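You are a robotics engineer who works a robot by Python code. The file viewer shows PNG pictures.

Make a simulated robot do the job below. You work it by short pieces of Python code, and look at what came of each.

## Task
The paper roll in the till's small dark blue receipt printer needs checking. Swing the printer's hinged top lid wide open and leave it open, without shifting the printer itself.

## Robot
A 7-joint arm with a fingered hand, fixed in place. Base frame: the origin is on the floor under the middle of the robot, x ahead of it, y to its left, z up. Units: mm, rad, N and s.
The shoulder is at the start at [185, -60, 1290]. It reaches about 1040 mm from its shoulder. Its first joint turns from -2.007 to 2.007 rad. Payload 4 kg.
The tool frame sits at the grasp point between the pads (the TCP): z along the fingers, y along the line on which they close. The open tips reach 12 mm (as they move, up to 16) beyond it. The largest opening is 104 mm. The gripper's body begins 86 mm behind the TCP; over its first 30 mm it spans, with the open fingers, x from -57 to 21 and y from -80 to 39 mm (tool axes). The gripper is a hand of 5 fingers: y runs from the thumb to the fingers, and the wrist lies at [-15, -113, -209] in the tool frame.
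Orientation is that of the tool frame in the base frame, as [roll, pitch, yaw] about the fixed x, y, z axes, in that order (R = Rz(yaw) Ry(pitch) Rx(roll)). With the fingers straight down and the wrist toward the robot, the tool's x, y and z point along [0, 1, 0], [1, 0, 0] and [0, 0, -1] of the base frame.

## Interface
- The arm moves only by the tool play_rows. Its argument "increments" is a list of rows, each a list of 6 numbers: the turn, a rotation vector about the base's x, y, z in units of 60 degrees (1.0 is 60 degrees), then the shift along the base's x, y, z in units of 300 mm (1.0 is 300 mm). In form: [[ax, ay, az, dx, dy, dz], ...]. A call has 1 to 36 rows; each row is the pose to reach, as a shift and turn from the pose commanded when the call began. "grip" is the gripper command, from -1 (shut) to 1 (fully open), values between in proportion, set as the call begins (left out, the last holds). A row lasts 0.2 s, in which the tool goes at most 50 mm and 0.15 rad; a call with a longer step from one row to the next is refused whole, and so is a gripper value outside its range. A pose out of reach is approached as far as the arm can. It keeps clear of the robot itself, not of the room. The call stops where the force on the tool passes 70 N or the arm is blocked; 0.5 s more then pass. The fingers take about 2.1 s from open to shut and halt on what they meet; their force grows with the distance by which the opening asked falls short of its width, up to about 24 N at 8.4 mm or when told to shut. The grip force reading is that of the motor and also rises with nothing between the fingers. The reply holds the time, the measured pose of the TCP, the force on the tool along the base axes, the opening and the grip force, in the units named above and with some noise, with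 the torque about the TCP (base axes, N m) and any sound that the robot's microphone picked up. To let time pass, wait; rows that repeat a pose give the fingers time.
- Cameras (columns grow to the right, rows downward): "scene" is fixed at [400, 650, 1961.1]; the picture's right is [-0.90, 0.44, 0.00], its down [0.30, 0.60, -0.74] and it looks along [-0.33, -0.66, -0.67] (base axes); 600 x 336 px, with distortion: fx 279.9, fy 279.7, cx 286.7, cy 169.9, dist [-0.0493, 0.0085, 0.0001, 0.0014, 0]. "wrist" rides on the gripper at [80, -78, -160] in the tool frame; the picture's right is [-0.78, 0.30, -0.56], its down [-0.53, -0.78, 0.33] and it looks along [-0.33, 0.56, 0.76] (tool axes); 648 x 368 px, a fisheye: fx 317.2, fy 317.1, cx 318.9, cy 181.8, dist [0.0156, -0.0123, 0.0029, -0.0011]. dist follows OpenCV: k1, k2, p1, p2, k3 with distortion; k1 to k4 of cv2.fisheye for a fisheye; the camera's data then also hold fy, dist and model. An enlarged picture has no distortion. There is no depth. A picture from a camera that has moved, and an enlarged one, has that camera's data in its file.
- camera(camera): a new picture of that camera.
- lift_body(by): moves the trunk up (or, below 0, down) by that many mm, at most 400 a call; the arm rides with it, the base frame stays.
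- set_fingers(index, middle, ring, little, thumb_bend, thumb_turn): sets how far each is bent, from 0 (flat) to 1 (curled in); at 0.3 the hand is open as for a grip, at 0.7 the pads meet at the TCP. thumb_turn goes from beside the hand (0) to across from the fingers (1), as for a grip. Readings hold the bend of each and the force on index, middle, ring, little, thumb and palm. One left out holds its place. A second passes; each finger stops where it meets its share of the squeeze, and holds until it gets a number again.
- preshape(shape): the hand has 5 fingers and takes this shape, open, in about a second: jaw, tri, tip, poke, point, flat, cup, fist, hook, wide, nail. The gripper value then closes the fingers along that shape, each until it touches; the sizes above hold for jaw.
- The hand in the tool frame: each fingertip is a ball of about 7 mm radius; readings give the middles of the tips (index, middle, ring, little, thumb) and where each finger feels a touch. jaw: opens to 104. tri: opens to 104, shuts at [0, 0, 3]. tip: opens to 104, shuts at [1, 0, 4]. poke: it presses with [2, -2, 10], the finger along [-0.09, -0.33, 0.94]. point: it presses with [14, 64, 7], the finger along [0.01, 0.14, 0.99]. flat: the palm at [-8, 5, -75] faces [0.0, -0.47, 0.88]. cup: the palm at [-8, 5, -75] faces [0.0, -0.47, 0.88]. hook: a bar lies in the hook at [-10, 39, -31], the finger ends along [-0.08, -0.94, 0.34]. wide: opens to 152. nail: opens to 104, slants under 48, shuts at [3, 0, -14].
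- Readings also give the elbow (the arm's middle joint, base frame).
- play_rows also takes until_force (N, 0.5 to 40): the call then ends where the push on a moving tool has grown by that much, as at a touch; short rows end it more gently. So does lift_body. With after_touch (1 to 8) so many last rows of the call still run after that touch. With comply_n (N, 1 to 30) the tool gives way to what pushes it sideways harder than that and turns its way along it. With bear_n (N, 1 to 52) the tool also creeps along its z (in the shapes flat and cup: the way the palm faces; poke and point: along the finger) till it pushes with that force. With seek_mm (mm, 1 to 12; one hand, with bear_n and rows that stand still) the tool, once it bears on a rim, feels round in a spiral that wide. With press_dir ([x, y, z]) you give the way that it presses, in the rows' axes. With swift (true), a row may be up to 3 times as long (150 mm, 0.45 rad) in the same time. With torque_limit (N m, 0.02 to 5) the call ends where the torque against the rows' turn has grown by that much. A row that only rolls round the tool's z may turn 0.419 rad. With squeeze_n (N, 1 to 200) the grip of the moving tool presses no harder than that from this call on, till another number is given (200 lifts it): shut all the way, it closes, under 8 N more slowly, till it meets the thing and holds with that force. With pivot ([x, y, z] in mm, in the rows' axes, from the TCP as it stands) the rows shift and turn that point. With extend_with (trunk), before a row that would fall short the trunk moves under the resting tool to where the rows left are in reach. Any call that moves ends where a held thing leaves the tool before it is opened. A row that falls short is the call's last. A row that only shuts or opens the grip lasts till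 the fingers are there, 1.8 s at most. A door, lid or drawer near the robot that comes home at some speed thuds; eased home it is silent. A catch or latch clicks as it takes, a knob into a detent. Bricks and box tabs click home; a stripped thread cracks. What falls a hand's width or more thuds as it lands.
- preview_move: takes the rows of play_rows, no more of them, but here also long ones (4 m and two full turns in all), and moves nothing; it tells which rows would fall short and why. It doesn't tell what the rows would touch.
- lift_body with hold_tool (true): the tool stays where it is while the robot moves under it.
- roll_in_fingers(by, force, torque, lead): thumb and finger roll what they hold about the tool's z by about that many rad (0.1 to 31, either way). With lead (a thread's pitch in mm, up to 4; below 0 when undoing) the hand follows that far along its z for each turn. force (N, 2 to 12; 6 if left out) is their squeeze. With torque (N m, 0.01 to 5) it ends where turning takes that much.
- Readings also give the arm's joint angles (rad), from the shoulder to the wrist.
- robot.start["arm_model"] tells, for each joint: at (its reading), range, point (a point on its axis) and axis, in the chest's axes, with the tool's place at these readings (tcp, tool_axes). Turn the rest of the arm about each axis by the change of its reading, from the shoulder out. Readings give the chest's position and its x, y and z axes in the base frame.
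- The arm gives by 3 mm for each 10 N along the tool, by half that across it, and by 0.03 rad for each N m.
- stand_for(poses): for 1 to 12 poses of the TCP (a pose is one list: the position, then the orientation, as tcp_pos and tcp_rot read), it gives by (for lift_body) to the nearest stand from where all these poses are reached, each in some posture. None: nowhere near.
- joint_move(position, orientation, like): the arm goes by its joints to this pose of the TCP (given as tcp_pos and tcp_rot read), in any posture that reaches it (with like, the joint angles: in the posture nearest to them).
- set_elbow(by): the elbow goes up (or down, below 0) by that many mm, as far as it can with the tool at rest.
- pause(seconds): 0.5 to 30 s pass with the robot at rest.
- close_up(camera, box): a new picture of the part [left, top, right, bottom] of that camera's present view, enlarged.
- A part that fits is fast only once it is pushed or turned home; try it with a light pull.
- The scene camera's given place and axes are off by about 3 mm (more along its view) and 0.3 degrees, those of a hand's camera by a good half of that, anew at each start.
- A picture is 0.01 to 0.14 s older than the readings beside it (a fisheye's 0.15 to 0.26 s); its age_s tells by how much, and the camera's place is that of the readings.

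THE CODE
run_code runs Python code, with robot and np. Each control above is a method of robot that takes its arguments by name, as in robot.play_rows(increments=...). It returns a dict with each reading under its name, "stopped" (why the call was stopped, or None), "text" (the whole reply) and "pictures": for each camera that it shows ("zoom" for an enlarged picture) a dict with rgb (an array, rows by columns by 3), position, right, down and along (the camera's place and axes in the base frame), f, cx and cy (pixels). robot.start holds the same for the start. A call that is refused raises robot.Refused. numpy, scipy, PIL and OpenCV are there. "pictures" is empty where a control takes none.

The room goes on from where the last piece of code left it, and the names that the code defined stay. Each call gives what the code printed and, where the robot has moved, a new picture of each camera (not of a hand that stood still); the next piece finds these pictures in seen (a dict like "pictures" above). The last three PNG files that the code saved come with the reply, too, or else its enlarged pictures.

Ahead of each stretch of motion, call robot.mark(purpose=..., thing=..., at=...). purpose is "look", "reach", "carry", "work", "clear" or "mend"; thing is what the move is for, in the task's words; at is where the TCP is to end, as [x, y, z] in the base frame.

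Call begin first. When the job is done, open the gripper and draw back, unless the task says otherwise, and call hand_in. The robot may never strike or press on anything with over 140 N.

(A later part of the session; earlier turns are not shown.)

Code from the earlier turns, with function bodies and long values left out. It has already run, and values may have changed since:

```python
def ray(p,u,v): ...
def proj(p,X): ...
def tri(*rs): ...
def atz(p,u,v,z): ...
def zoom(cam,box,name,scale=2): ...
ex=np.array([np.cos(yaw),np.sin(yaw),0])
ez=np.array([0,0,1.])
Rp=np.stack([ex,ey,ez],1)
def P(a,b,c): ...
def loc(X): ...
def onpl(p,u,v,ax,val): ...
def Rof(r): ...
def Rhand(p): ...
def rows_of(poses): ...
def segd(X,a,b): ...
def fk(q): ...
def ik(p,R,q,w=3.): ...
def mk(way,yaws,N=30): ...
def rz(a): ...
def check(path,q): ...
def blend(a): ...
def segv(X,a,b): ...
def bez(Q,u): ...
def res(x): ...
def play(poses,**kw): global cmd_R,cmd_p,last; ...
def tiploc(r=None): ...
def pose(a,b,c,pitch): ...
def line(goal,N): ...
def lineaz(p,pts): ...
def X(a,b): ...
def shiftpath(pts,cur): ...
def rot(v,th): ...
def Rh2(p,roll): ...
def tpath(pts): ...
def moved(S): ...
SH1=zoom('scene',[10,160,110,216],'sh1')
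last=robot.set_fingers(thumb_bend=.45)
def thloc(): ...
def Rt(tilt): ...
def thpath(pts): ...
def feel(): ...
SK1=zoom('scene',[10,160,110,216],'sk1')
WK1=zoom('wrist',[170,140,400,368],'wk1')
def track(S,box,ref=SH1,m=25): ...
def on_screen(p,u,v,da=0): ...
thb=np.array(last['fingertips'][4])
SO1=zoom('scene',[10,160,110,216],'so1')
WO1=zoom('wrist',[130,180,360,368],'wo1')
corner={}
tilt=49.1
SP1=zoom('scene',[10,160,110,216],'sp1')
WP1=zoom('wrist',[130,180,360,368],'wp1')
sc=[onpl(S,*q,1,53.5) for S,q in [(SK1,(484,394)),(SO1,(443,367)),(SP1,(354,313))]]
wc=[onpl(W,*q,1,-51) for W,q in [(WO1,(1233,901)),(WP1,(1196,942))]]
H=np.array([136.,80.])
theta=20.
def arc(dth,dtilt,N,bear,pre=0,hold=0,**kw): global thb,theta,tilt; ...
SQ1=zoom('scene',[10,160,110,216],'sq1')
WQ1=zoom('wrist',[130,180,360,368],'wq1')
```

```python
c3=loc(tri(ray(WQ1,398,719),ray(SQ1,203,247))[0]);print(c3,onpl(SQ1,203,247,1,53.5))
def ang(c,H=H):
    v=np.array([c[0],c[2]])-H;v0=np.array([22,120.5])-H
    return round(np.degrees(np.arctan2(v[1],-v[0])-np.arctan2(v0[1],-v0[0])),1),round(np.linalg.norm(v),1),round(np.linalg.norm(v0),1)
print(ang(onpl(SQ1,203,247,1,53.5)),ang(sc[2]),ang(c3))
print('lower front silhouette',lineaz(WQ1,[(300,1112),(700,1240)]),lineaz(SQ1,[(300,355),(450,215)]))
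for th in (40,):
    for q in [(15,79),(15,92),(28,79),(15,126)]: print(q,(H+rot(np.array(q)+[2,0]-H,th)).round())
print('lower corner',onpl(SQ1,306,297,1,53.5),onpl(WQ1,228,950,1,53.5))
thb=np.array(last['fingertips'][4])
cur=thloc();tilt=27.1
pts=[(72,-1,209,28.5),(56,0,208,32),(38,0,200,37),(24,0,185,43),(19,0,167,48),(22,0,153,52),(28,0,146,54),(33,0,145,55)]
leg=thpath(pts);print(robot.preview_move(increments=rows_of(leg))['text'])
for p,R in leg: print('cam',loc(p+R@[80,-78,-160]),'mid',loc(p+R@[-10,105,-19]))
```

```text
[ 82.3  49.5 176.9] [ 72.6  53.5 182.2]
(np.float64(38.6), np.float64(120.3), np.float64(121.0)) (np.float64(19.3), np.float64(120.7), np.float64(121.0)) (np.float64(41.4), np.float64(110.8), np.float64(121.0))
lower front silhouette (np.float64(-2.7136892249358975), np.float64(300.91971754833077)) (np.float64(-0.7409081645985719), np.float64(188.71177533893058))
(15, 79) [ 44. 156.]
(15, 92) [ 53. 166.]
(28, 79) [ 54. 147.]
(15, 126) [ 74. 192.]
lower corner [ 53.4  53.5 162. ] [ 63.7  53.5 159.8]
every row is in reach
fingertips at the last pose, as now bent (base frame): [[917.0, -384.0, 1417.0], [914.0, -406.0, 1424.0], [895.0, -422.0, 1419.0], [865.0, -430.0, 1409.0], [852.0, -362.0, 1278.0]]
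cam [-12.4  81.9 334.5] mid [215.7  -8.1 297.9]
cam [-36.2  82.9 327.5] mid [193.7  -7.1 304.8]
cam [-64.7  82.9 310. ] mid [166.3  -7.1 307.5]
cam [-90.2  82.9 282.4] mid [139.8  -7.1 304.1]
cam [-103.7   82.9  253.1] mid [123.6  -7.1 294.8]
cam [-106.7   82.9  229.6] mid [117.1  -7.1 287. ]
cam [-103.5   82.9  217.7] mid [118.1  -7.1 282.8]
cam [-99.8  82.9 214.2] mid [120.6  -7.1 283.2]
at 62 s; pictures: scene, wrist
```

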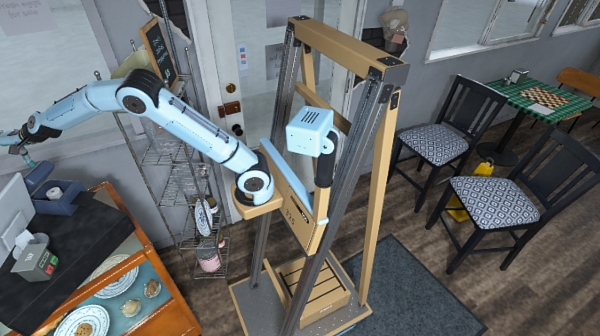

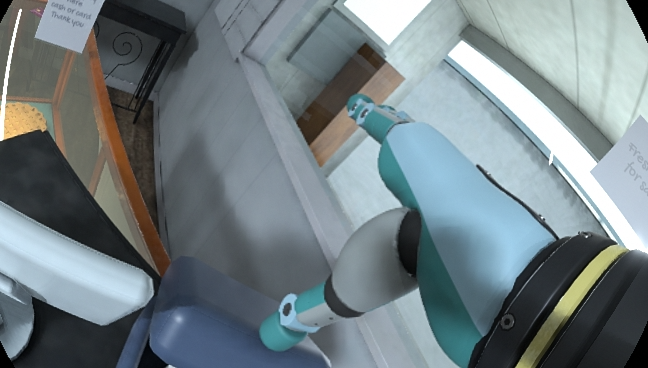

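```python
def pol(r,psi): return (H[0]-r*np.cos(np.radians(psi)),H[1]+r*np.sin(np.radians(psi)))
def tl(psi): return float(np.interp(psi,[33,68,95,120],[55,39,28,24]))
pts=[(73,-1,209,28.5),(57,0,208,32),(38,0,200,37),(23,0,184,43),(17,0,165,48),(20,0,149,52),(27,0,140,54),(34,0,137,55),(39,0,136,55)]
for r_,psi in [(110,32),(108.5,34),(107.5,36),(107,38.5),(107,41),(107,43.5),(107,46),(107,48.5),(107,50.5),(107,52)]:
    a,c=pol(r_,psi);pts.append((a,0,c,tl(psi)))
leg=thpath(pts)
pv=robot.preview_move(increments=rows_of(leg))['text'];assert 'every row' in pv,pv
robot.mark(purpose='work',thing="receipt printer's lid",at=[float(x) for x in leg[-1][0]])
r=play(leg);feel()
SR1=zoom('scene',[10,160,110,216],'sr1');moved(SR1)
SR2=zoom('scene',[0,140,125,216],'sr2')
WR1=zoom('wrist',[130,180,360,368],'wr1')
```

```text
time: 66.3
tcp_pos: [916.8, -397.1, 1339.8]
tcp_rot: [2.334, 0.006, 1.05]
contact_force: [-0.3, 0.0, -0.7]
torque: [0.03, 0.01, 0.03]
grip_width: 141.0
grip_force: 0.5
shape: fingers
bend: [0.0, 0.0, 0.0, 0.0, 0.32, 1.0]
finger forces: [0.0, 0.0, 0.0, 0.0, 0.9, 0.1]
fingertips: [[10.9, 94.2, -23.1], [-9.9, 105.4, -19.3], [-33.2, 96.9, -23.6], [-55.7, 76.1, -35.9], [-1.6, -57.7, 1.4]]
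touch: [-, -, -, -, [-0.4, -45.3, -11.2]]
joint angles: [0.771, 0.628, 0.49, 1.716, 0.297, -0.668, -0.508]
elbow: [399.8, -240.8, 1611.0]
joints allow a turn about the tool's z of: [5.76, -3.491]
trunk travel left (down, up): [-825.0, 85.0]
chest position: [187.8, -1.8, 1288.9]
chest axes: [[1.0, 0.0, -0.0015], [0.0, 1.0, 0.0016], [0.0015, -0.0016, 1.0]]
thumb [ 67.9   0.7 165.1] touch [None, None, None, None, [67.4, 2.0, 182.8]]
F [-0.26 -0.15 -0.7 ] T [0.021 0.024 0.03 ] tcp [106.8   2.6 207.8]
printer shift px (3.4 px/mm) [(-7, 0, 0.99), (-5, 0, 0.99), (-8, 0, 0.87)]
at 66 s; pictures: scene, wrist, sr1.png, sr2.png, wr1.png
```

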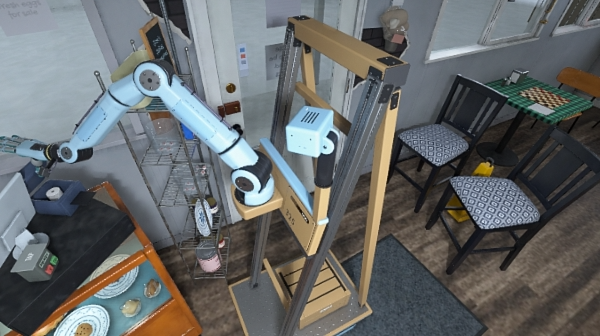

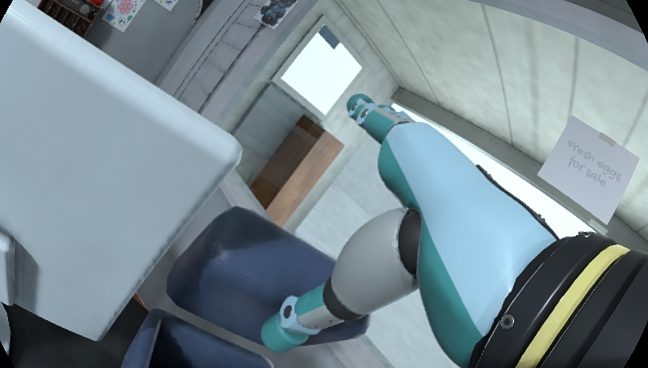

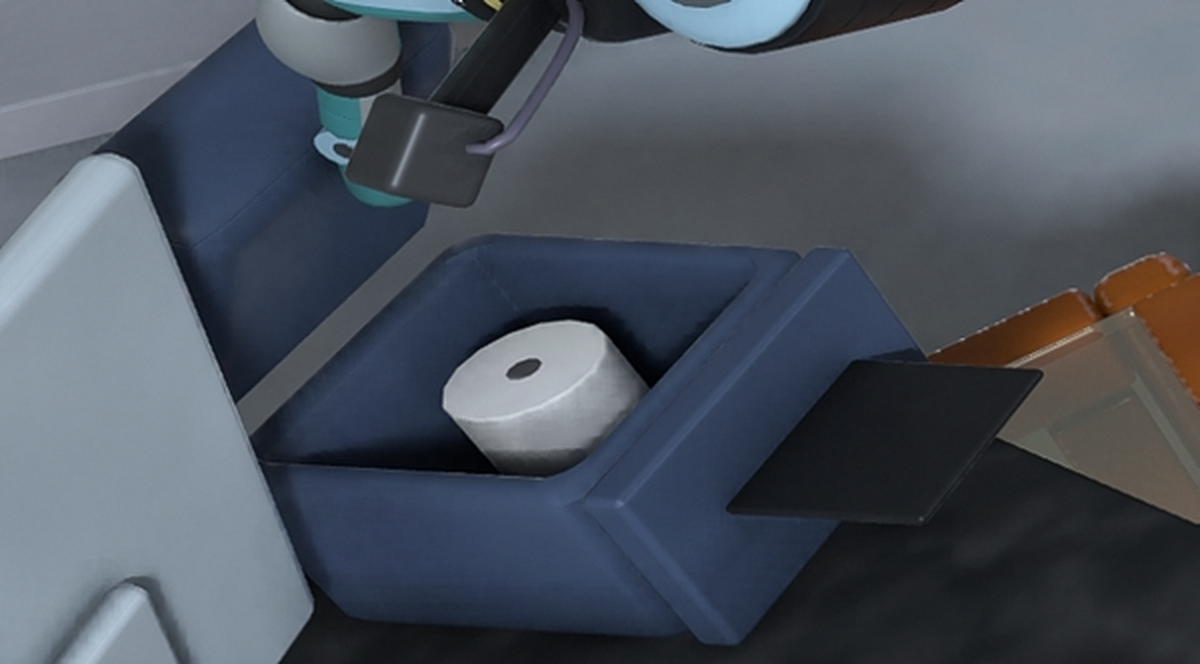

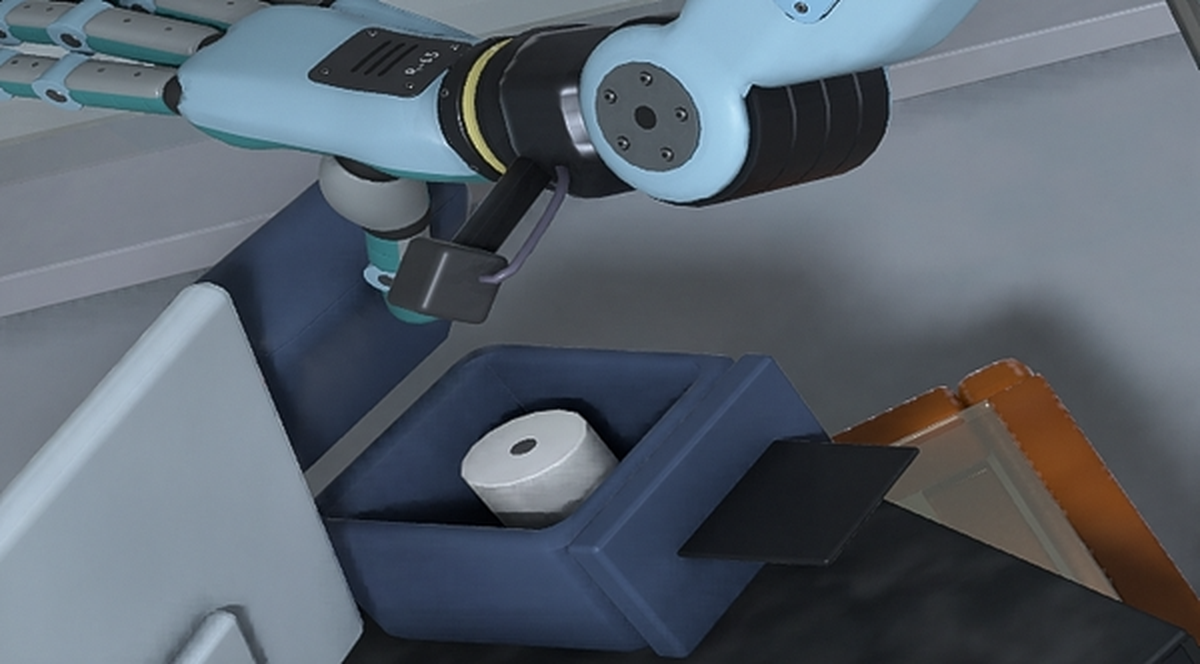

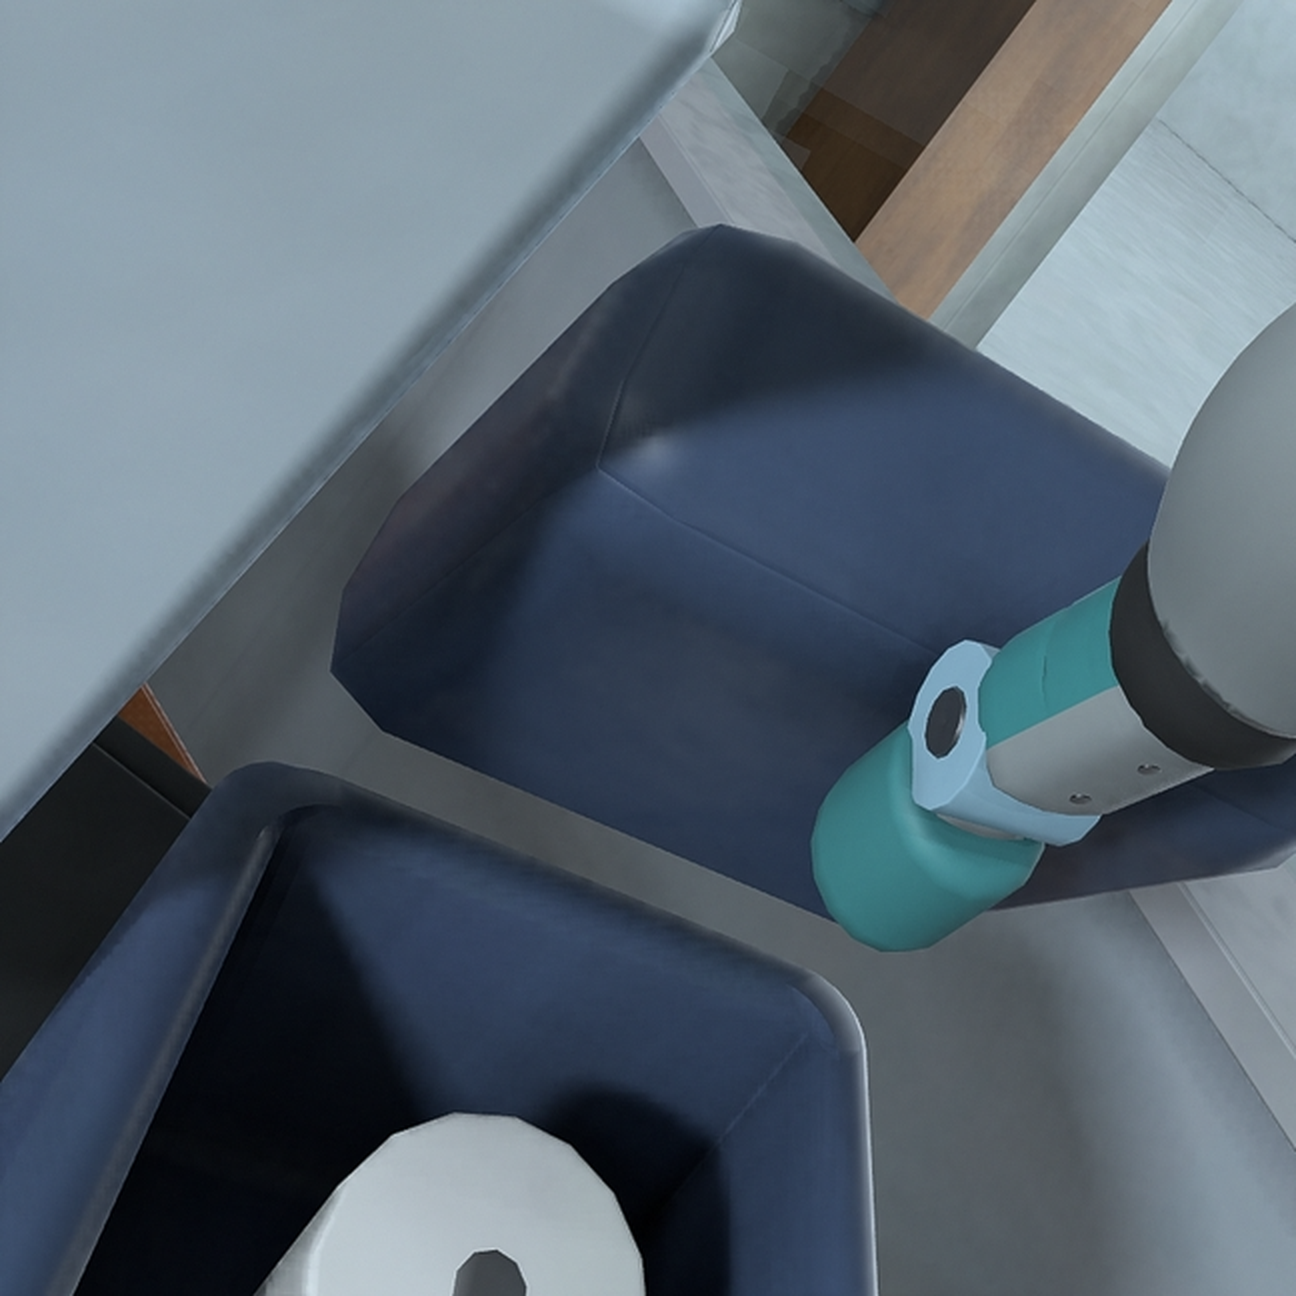

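```python
H=np.array([138.,79.])
cur=thloc();thb=np.array(last['fingertips'][4])
v=np.array([cur[0],cur[2]])-H;r0=np.linalg.norm(v);ps0=np.degrees(np.arctan2(v[1],-v[0]));print(r0,ps0)
t0=tl(52)
pts=[]
for psi in np.arange(ps0+1.5,92,1.6):
    a,c=pol(np.interp(psi,[ps0,70],[r0,108]),psi);pts.append((a,cur[1],c,float(np.interp(psi,[ps0,70,95,120],[t0,39,29,25]))))
leg=thpath(pts)
pv=robot.preview_move(increments=rows_of(leg))['text'];assert 'every row' in pv,pv
print([loc(p+R@[80,-78,-160]).tolist() for p,R in leg[::6]])
robot.mark(purpose='work',thing="receipt printer's lid",at=[float(x) for x in leg[-1][0]])
r=play(leg,until_force=1.8);feel()
SS1=zoom('scene',[10,160,110,216],'ss1');moved(SS1)
SS2=zoom('scene',[0,140,125,216],'ss2')
WS1=zoom('wrist',[130,180,360,368],'ws1')
```

```text
111.0280144828322 50.84856749826687
[[-46.4, 82.9, 257.3], [-23.6, 82.9, 274.1], [0.8, 82.9, 287.8], [26.2, 82.9, 299.6], [52.6, 82.9, 307.9]]
time: 68.4
tcp_pos: [932.3, -406.6, 1345.7]
tcp_rot: [2.397, 0.006, 1.052]
contact_force: [-0.7, 0.1, 0.5]
torque: [0.03, -0.01, -0.03]
grip_width: 140.1
grip_force: 0.3
shape: fingers
bend: [0.0, 0.0, 0.0, 0.0, 0.32, 1.0]
finger forces: [0.0, 0.0, 0.0, 0.0, 0.2, 0.0]
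fingertips: [[10.9, 94.2, -23.1], [-9.9, 105.4, -19.3], [-33.2, 96.9, -23.6], [-55.7, 76.1, -35.9], [-1.6, -57.7, 1.4]]
joint angles: [0.731, 0.634, 0.445, 1.621, 0.389, -0.536, -0.576]
elbow: [406.1, -233.8, 1607.7]
joints allow a turn about the tool's z of: [2.443, -2.443]
trunk travel left (down, up): [-824.0, 86.0]
chest position: [187.8, -1.8, 1288.9]
chest axes: [[1.0, 0.0, -0.0015], [0.0, 1.0, 0.0016], [0.0015, -0.0016, 1.0]]
stopped in row 8: the force on the tool changed by as much as was asked; the commanded pose now lies on the row's line, as far along as the tool got
thumb [8.350e+01 1.000e-01 1.736e+02] touch []
F [-0.66 -0.26  0.5 ] T [ 0.031  0.006 -0.03 ] tcp [125.    2.2 213.7]
printer shift px (3.4 px/mm) [(-7, 0, 0.99), (-5, 0, 0.99), (-8, 0, 0.87)]
at 68 s; pictures: scene, wrist, ss1.png, ss2.png, ws1.png
```

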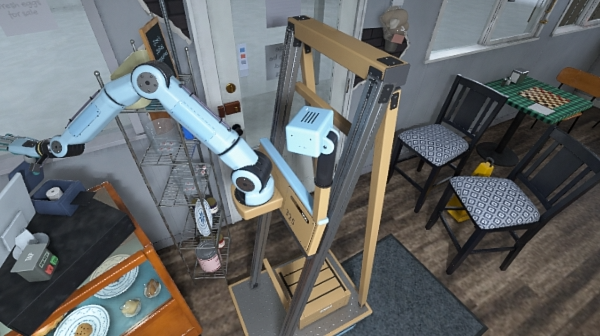

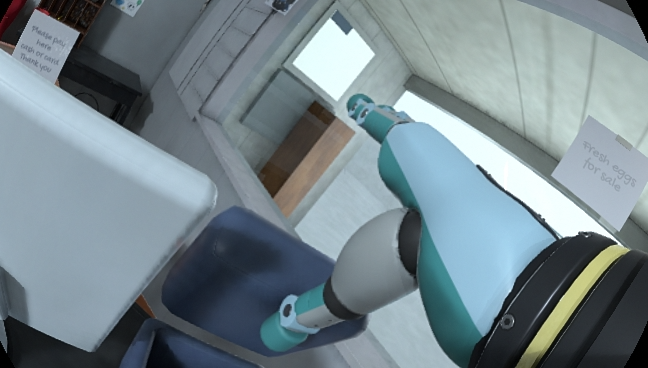

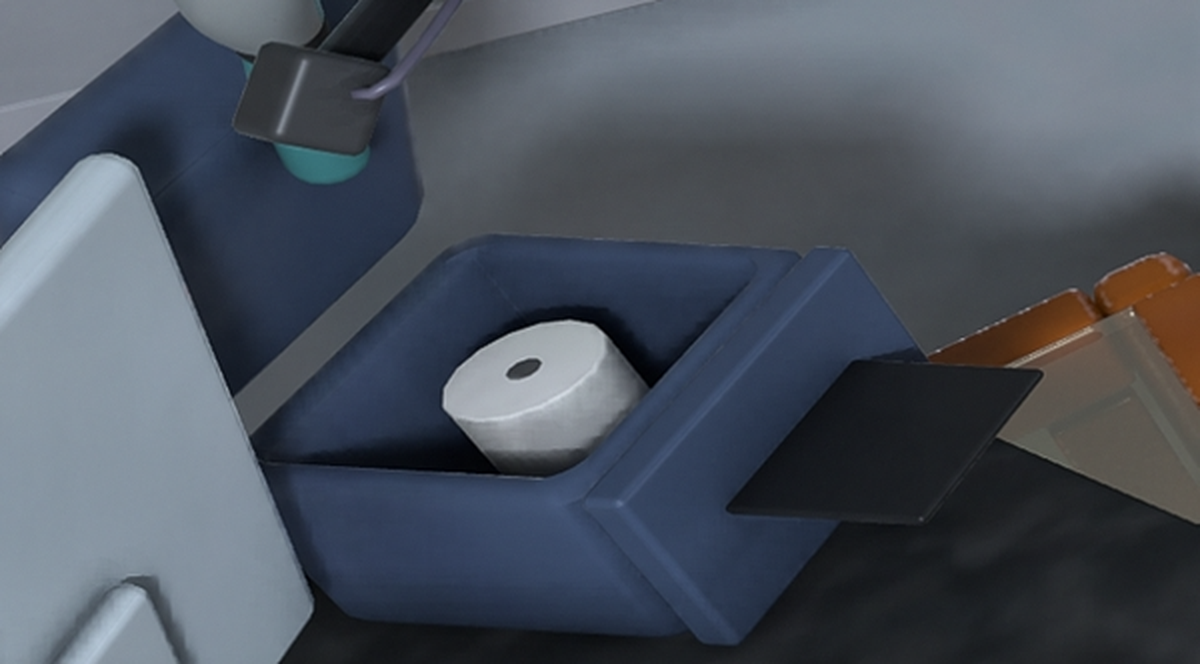

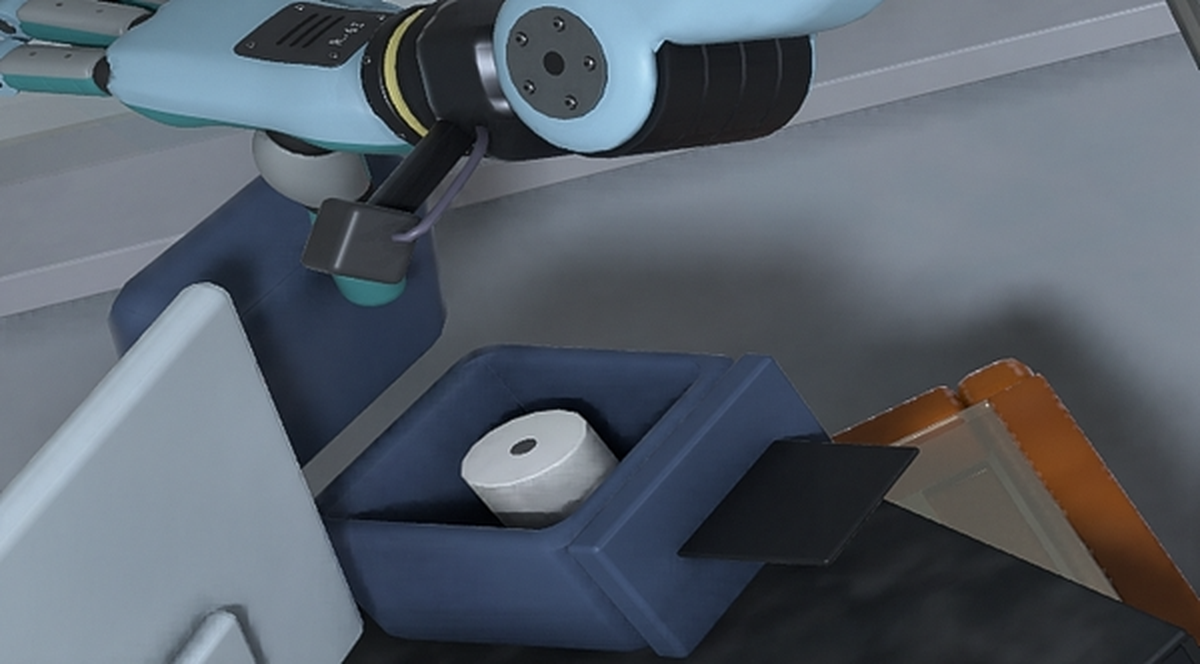

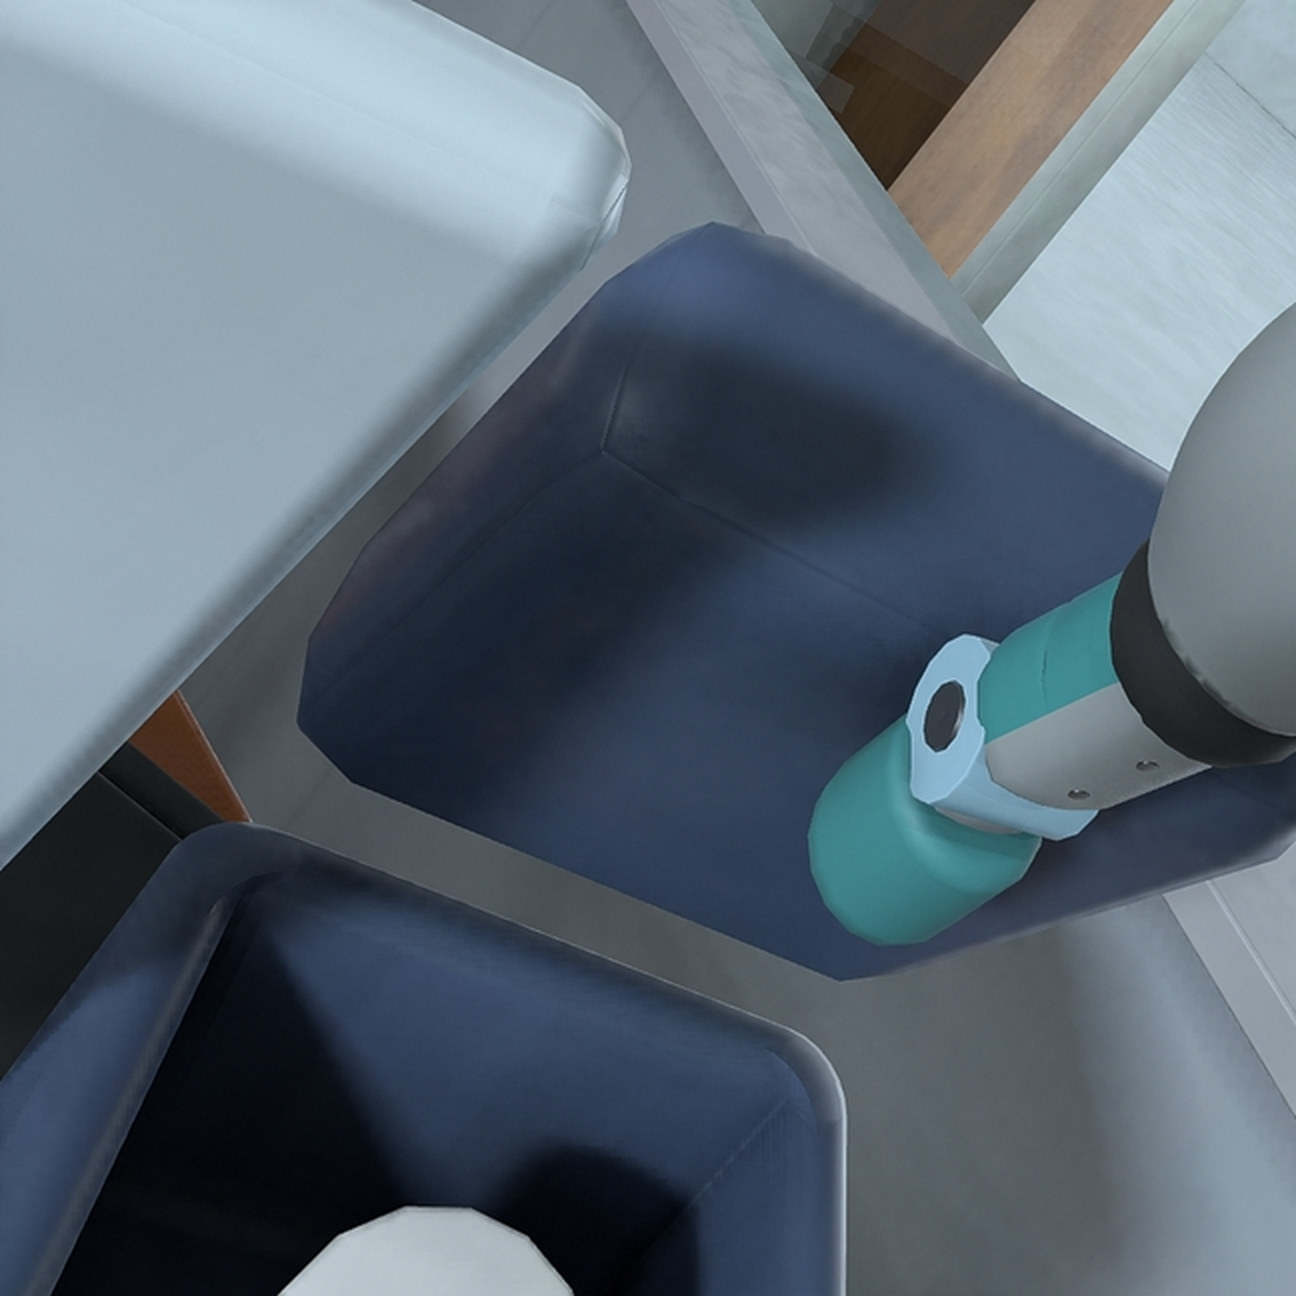

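```python
def tiltnow():
    z=Rp.T@Rof(last)[:,2];return float(np.degrees(np.arctan2(z[0],-z[2])))
def push(end,step,uf):
    global thb
    cur=thloc();thb=np.array(last['fingertips'][4]);t0=tiltnow()
    v=np.array([cur[0],cur[2]])-H;r0=np.linalg.norm(v);ps0=np.degrees(np.arctan2(v[1],-v[0]));print(r0,ps0,t0)
    pts=[]
    for psi in np.arange(ps0+step,end,step):
        a,c=pol(np.interp(psi,[ps0,ps0+15],[r0,108]),psi)
        tt=float(np.interp(psi,[50,70,95,120],[47,39,29,25]));tt+=(t0-np.interp(ps0,[50,70,95,120],[47,39,29,25]))*max(0,1-(psi-ps0)/10)
        pts.append((a,cur[1],c,tt))
    leg=thpath(pts)
    pv=robot.preview_move(increments=rows_of(leg))['text'];assert 'every row' in pv,pv
    robot.mark(purpose='work',thing="receipt printer's lid",at=[float(x) for x in leg[-1][0]])
    r=play(leg,until_force=uf);feel()
    cur=thloc();v=np.array([cur[0],cur[2]])-H;print('psi',np.degrees(np.arctan2(v[1],-v[0])))
    return r
r=push(88,1.2,2.7)
ST1=zoom('scene',[10,160,110,216],'st1');moved(ST1)
ST2=zoom('scene',[0,140,125,216],'st2')
WT1=zoom('wrist',[130,180,360,368],'wt1')
```

```text
109.1760504872749 60.05332799400173 42.66309395658818
time: 73.6
tcp_pos: [981.5, -435.0, 1347.9]
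tcp_rot: [2.591, -0.005, 1.046]
contact_force: [-1.4, -0.3, -0.3]
torque: [0.03, 0.01, 0.01]
grip_width: 140.1
grip_force: 0.2
shape: fingers
bend: [0.0, 0.0, 0.0, 0.0, 0.32, 1.0]
finger forces: [0.0, 0.0, 0.0, 0.0, 0.5, 0.0]
fingertips: [[10.9, 94.2, -23.1], [-9.9, 105.4, -19.3], [-33.2, 96.9, -23.6], [-55.7, 76.1, -35.9], [-1.6, -57.7, 1.4]]
touch: [-, -, -, -, [-0.7, -41.2, -12.4]]
joint angles: [0.377, 0.719, -0.101, 1.258, 0.934, -0.049, -0.843]
elbow: [473.7, -179.3, 1583.0]
joints allow a turn about the tool's z of: [0.0, -1.396]
trunk travel left (down, up): [-824.0, 86.0]
chest position: [187.9, -1.7, 1288.8]
chest axes: [[1.0, 0.0, -0.0016], [0.0, 1.0, 0.0016], [0.0016, -0.0016, 1.0]]
thumb [133.3   0.8 184.5] touch [None, None, None, None, [140.2, 1.6, 204.9]]
F [-1.06 -0.96 -0.3 ] T [0.021 0.024 0.01 ] tcp [181.8   2.2 215.9]
psi 87.44917323383213
printer shift px (3.4 px/mm) [(-7, 0, 0.99), (-5, 0, 0.99), (-8, 0, 0.86)]
at 74 s; pictures: scene, wrist, st1.png, st2.png, wt1.png
```

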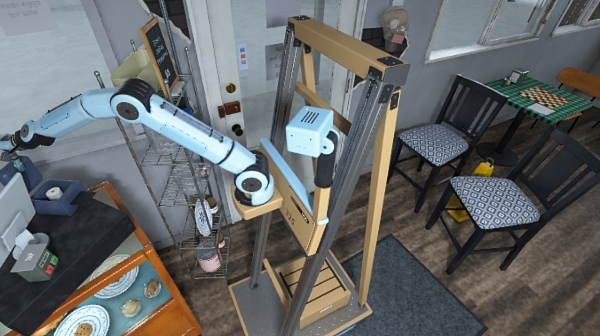

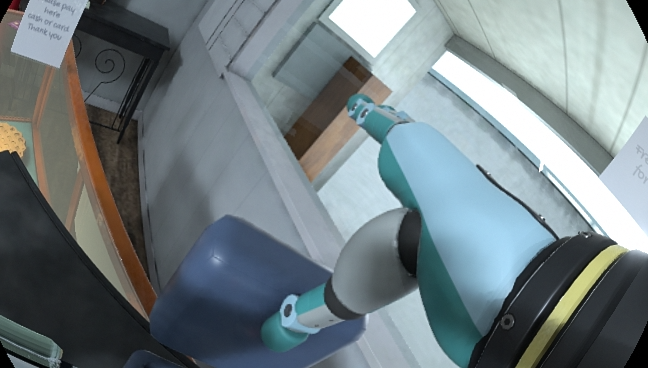

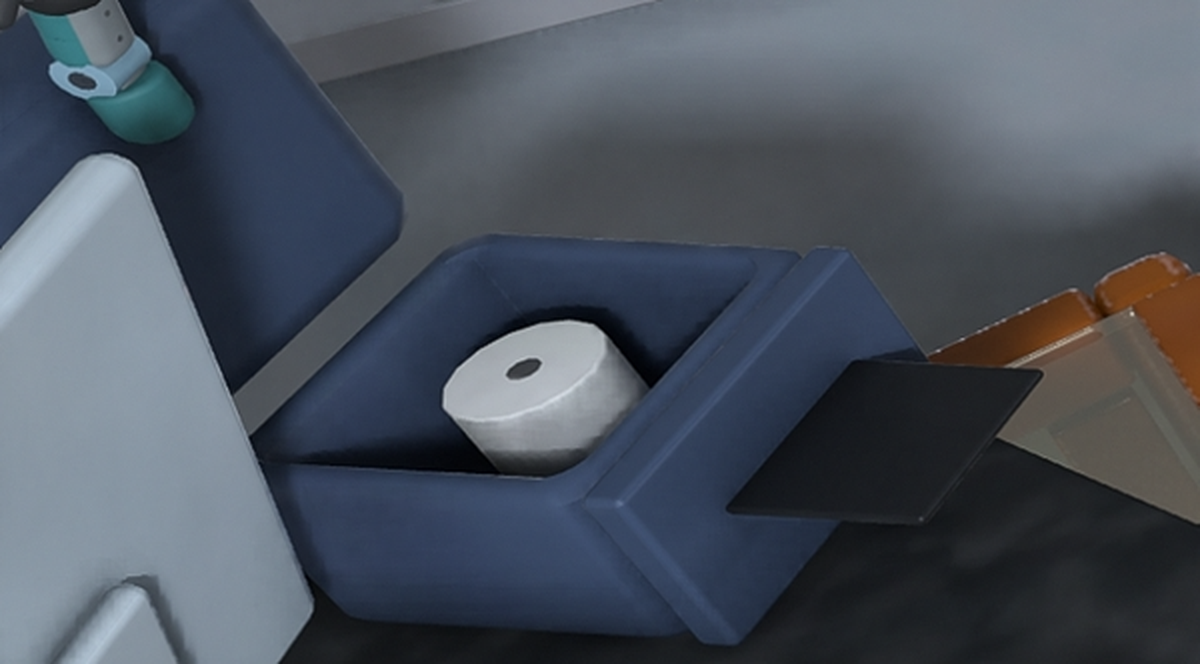

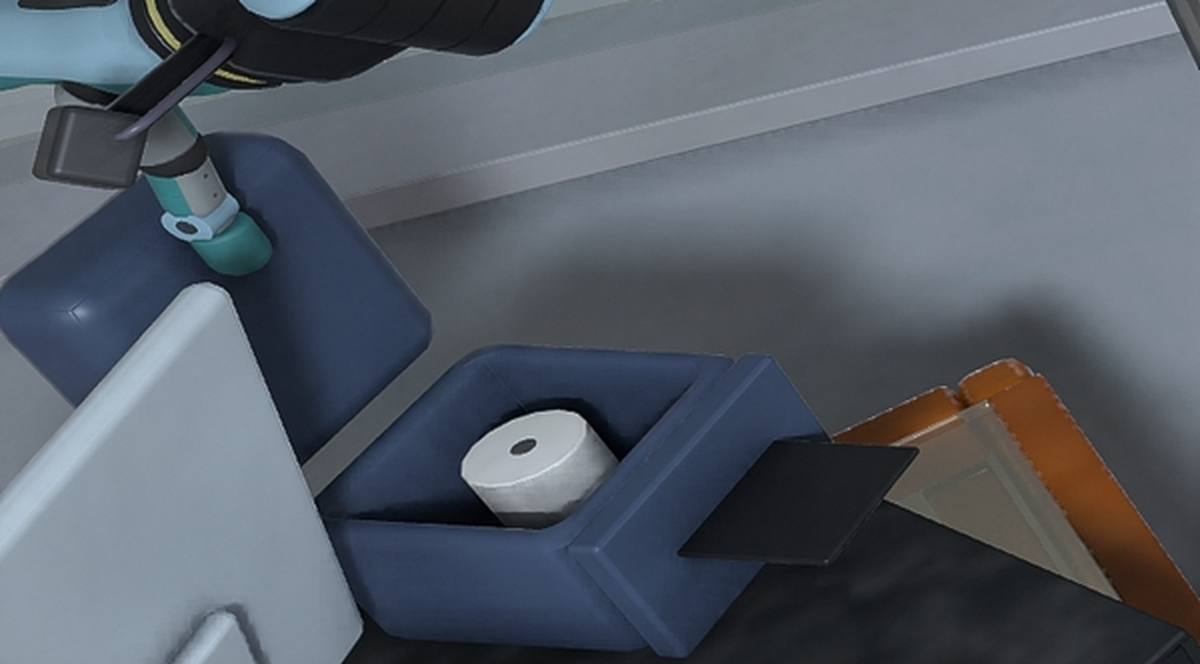

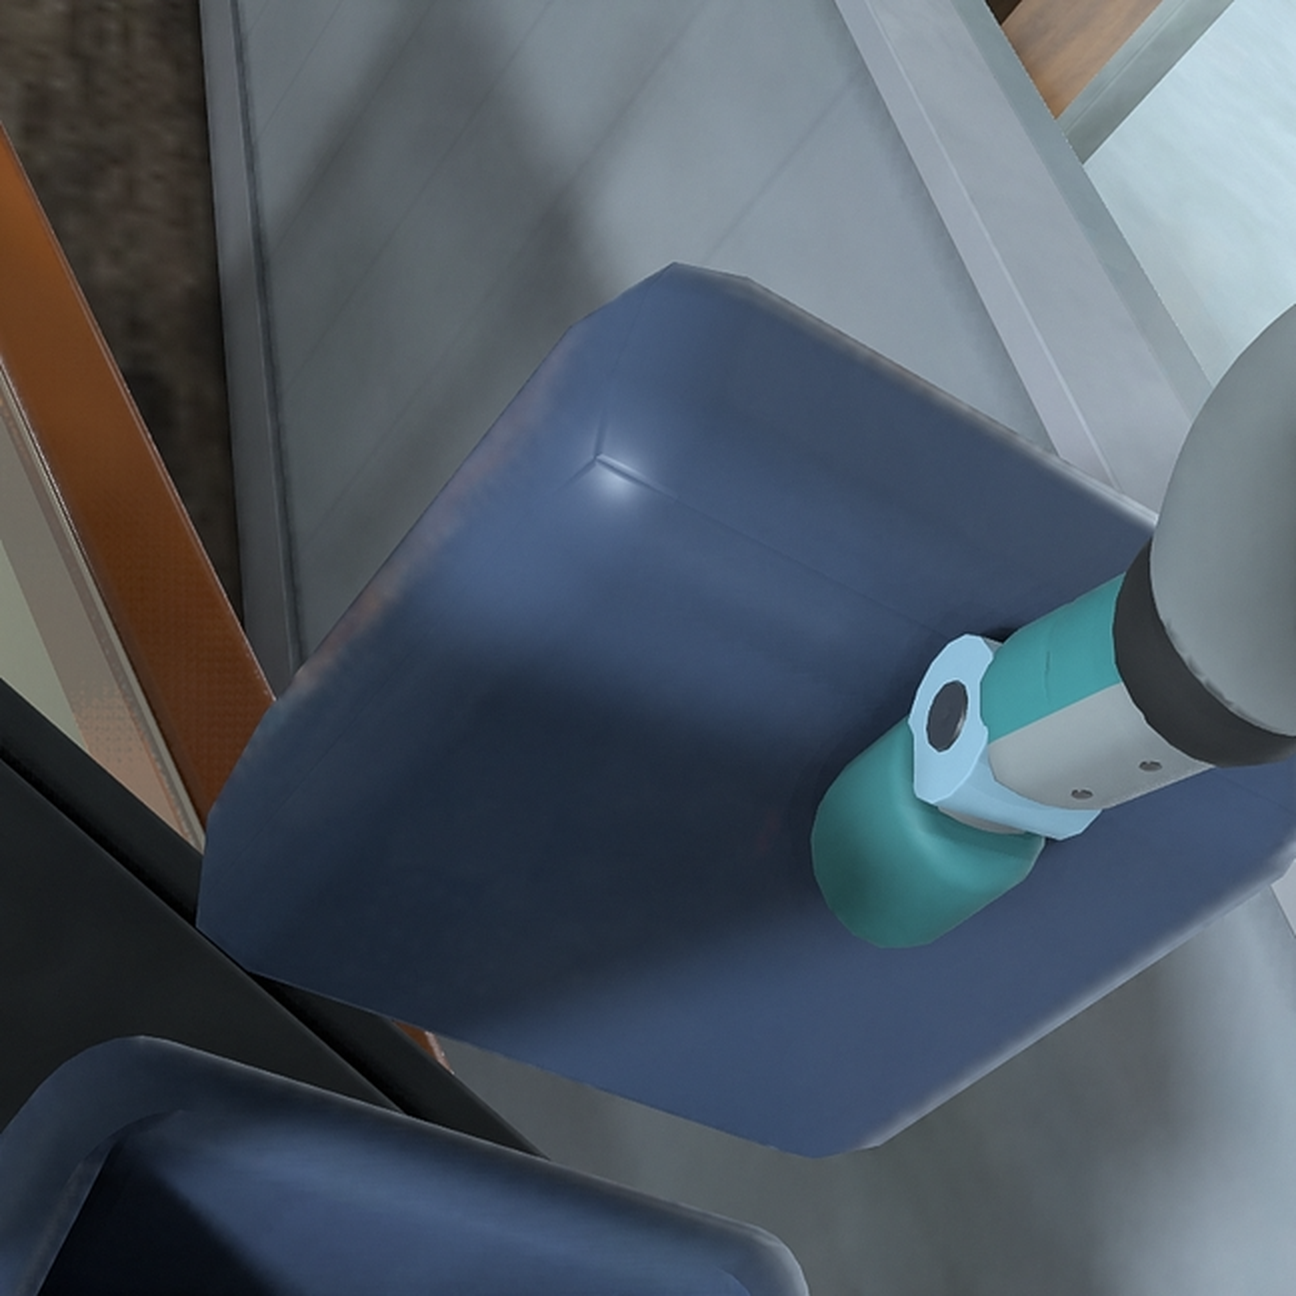

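```python
r=push(105,1.0,2.4)
SU1=zoom('scene',[10,160,110,216],'su1');moved(SU1)
SU2=zoom('scene',[0,140,125,216],'su2')
WU1=zoom('wrist',[130,180,360,368],'wu1')
```

```text
105.60464004957358 87.44917323383213 31.547185460997
time: 76.4
tcp_pos: [996.2, -443.4, 1347.8]
tcp_rot: [2.649, -0.006, 1.047]
contact_force: [-1.3, 1.9, 0.7]
torque: [0.05, 0.02, -0.02]
grip_width: 141.0
grip_force: 1.5
shape: fingers
bend: [0.0, 0.0, 0.0, 0.0, 0.32, 1.0]
finger forces: [0.0, 0.0, 0.1, 0.1, 1.8, 0.0]
fingertips: [[10.9, 94.2, -23.1], [-9.9, 105.4, -19.3], [-33.2, 96.9, -23.6], [-55.7, 76.1, -35.9], [-2.0, -57.6, 0.7]]
touch: [-, -, -, -, [-3.6, -52.6, 4.1]]
joint angles: [0.209, 0.815, -0.456, 1.121, 0.984, 0.175, -0.677]
elbow: [505.7, -148.0, 1553.7]
joints allow a turn about the tool's z of: [1.222, -1.047]
trunk travel left (down, up): [-824.0, 86.0]
chest position: [187.9, -1.6, 1288.8]
chest axes: [[1.0, 0.0, -0.0016], [0.0, 1.0, 0.0015], [0.0016, -0.0015, 1.0]]
stopped in row 11: the force on the tool changed by as much as was asked; the commanded pose now lies on the row's line, as far along as the tool got
thumb [148.3   0.4 187.9] touch [None, None, None, None, [154.3, -1.2, 187.3]]
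F [-2.08  1.    0.7 ] T [ 0.033  0.042 -0.02 ] tcp [198.7   2.2 215.8]
psi 95.40308667578823
printer shift px (3.4 px/mm) [(-7, 0, 0.99), (-5, 0, 0.99), (-8, 0, 0.87)]
at 76 s; pictures: scene, wrist, su1.png, su2.png, wu1.png
```

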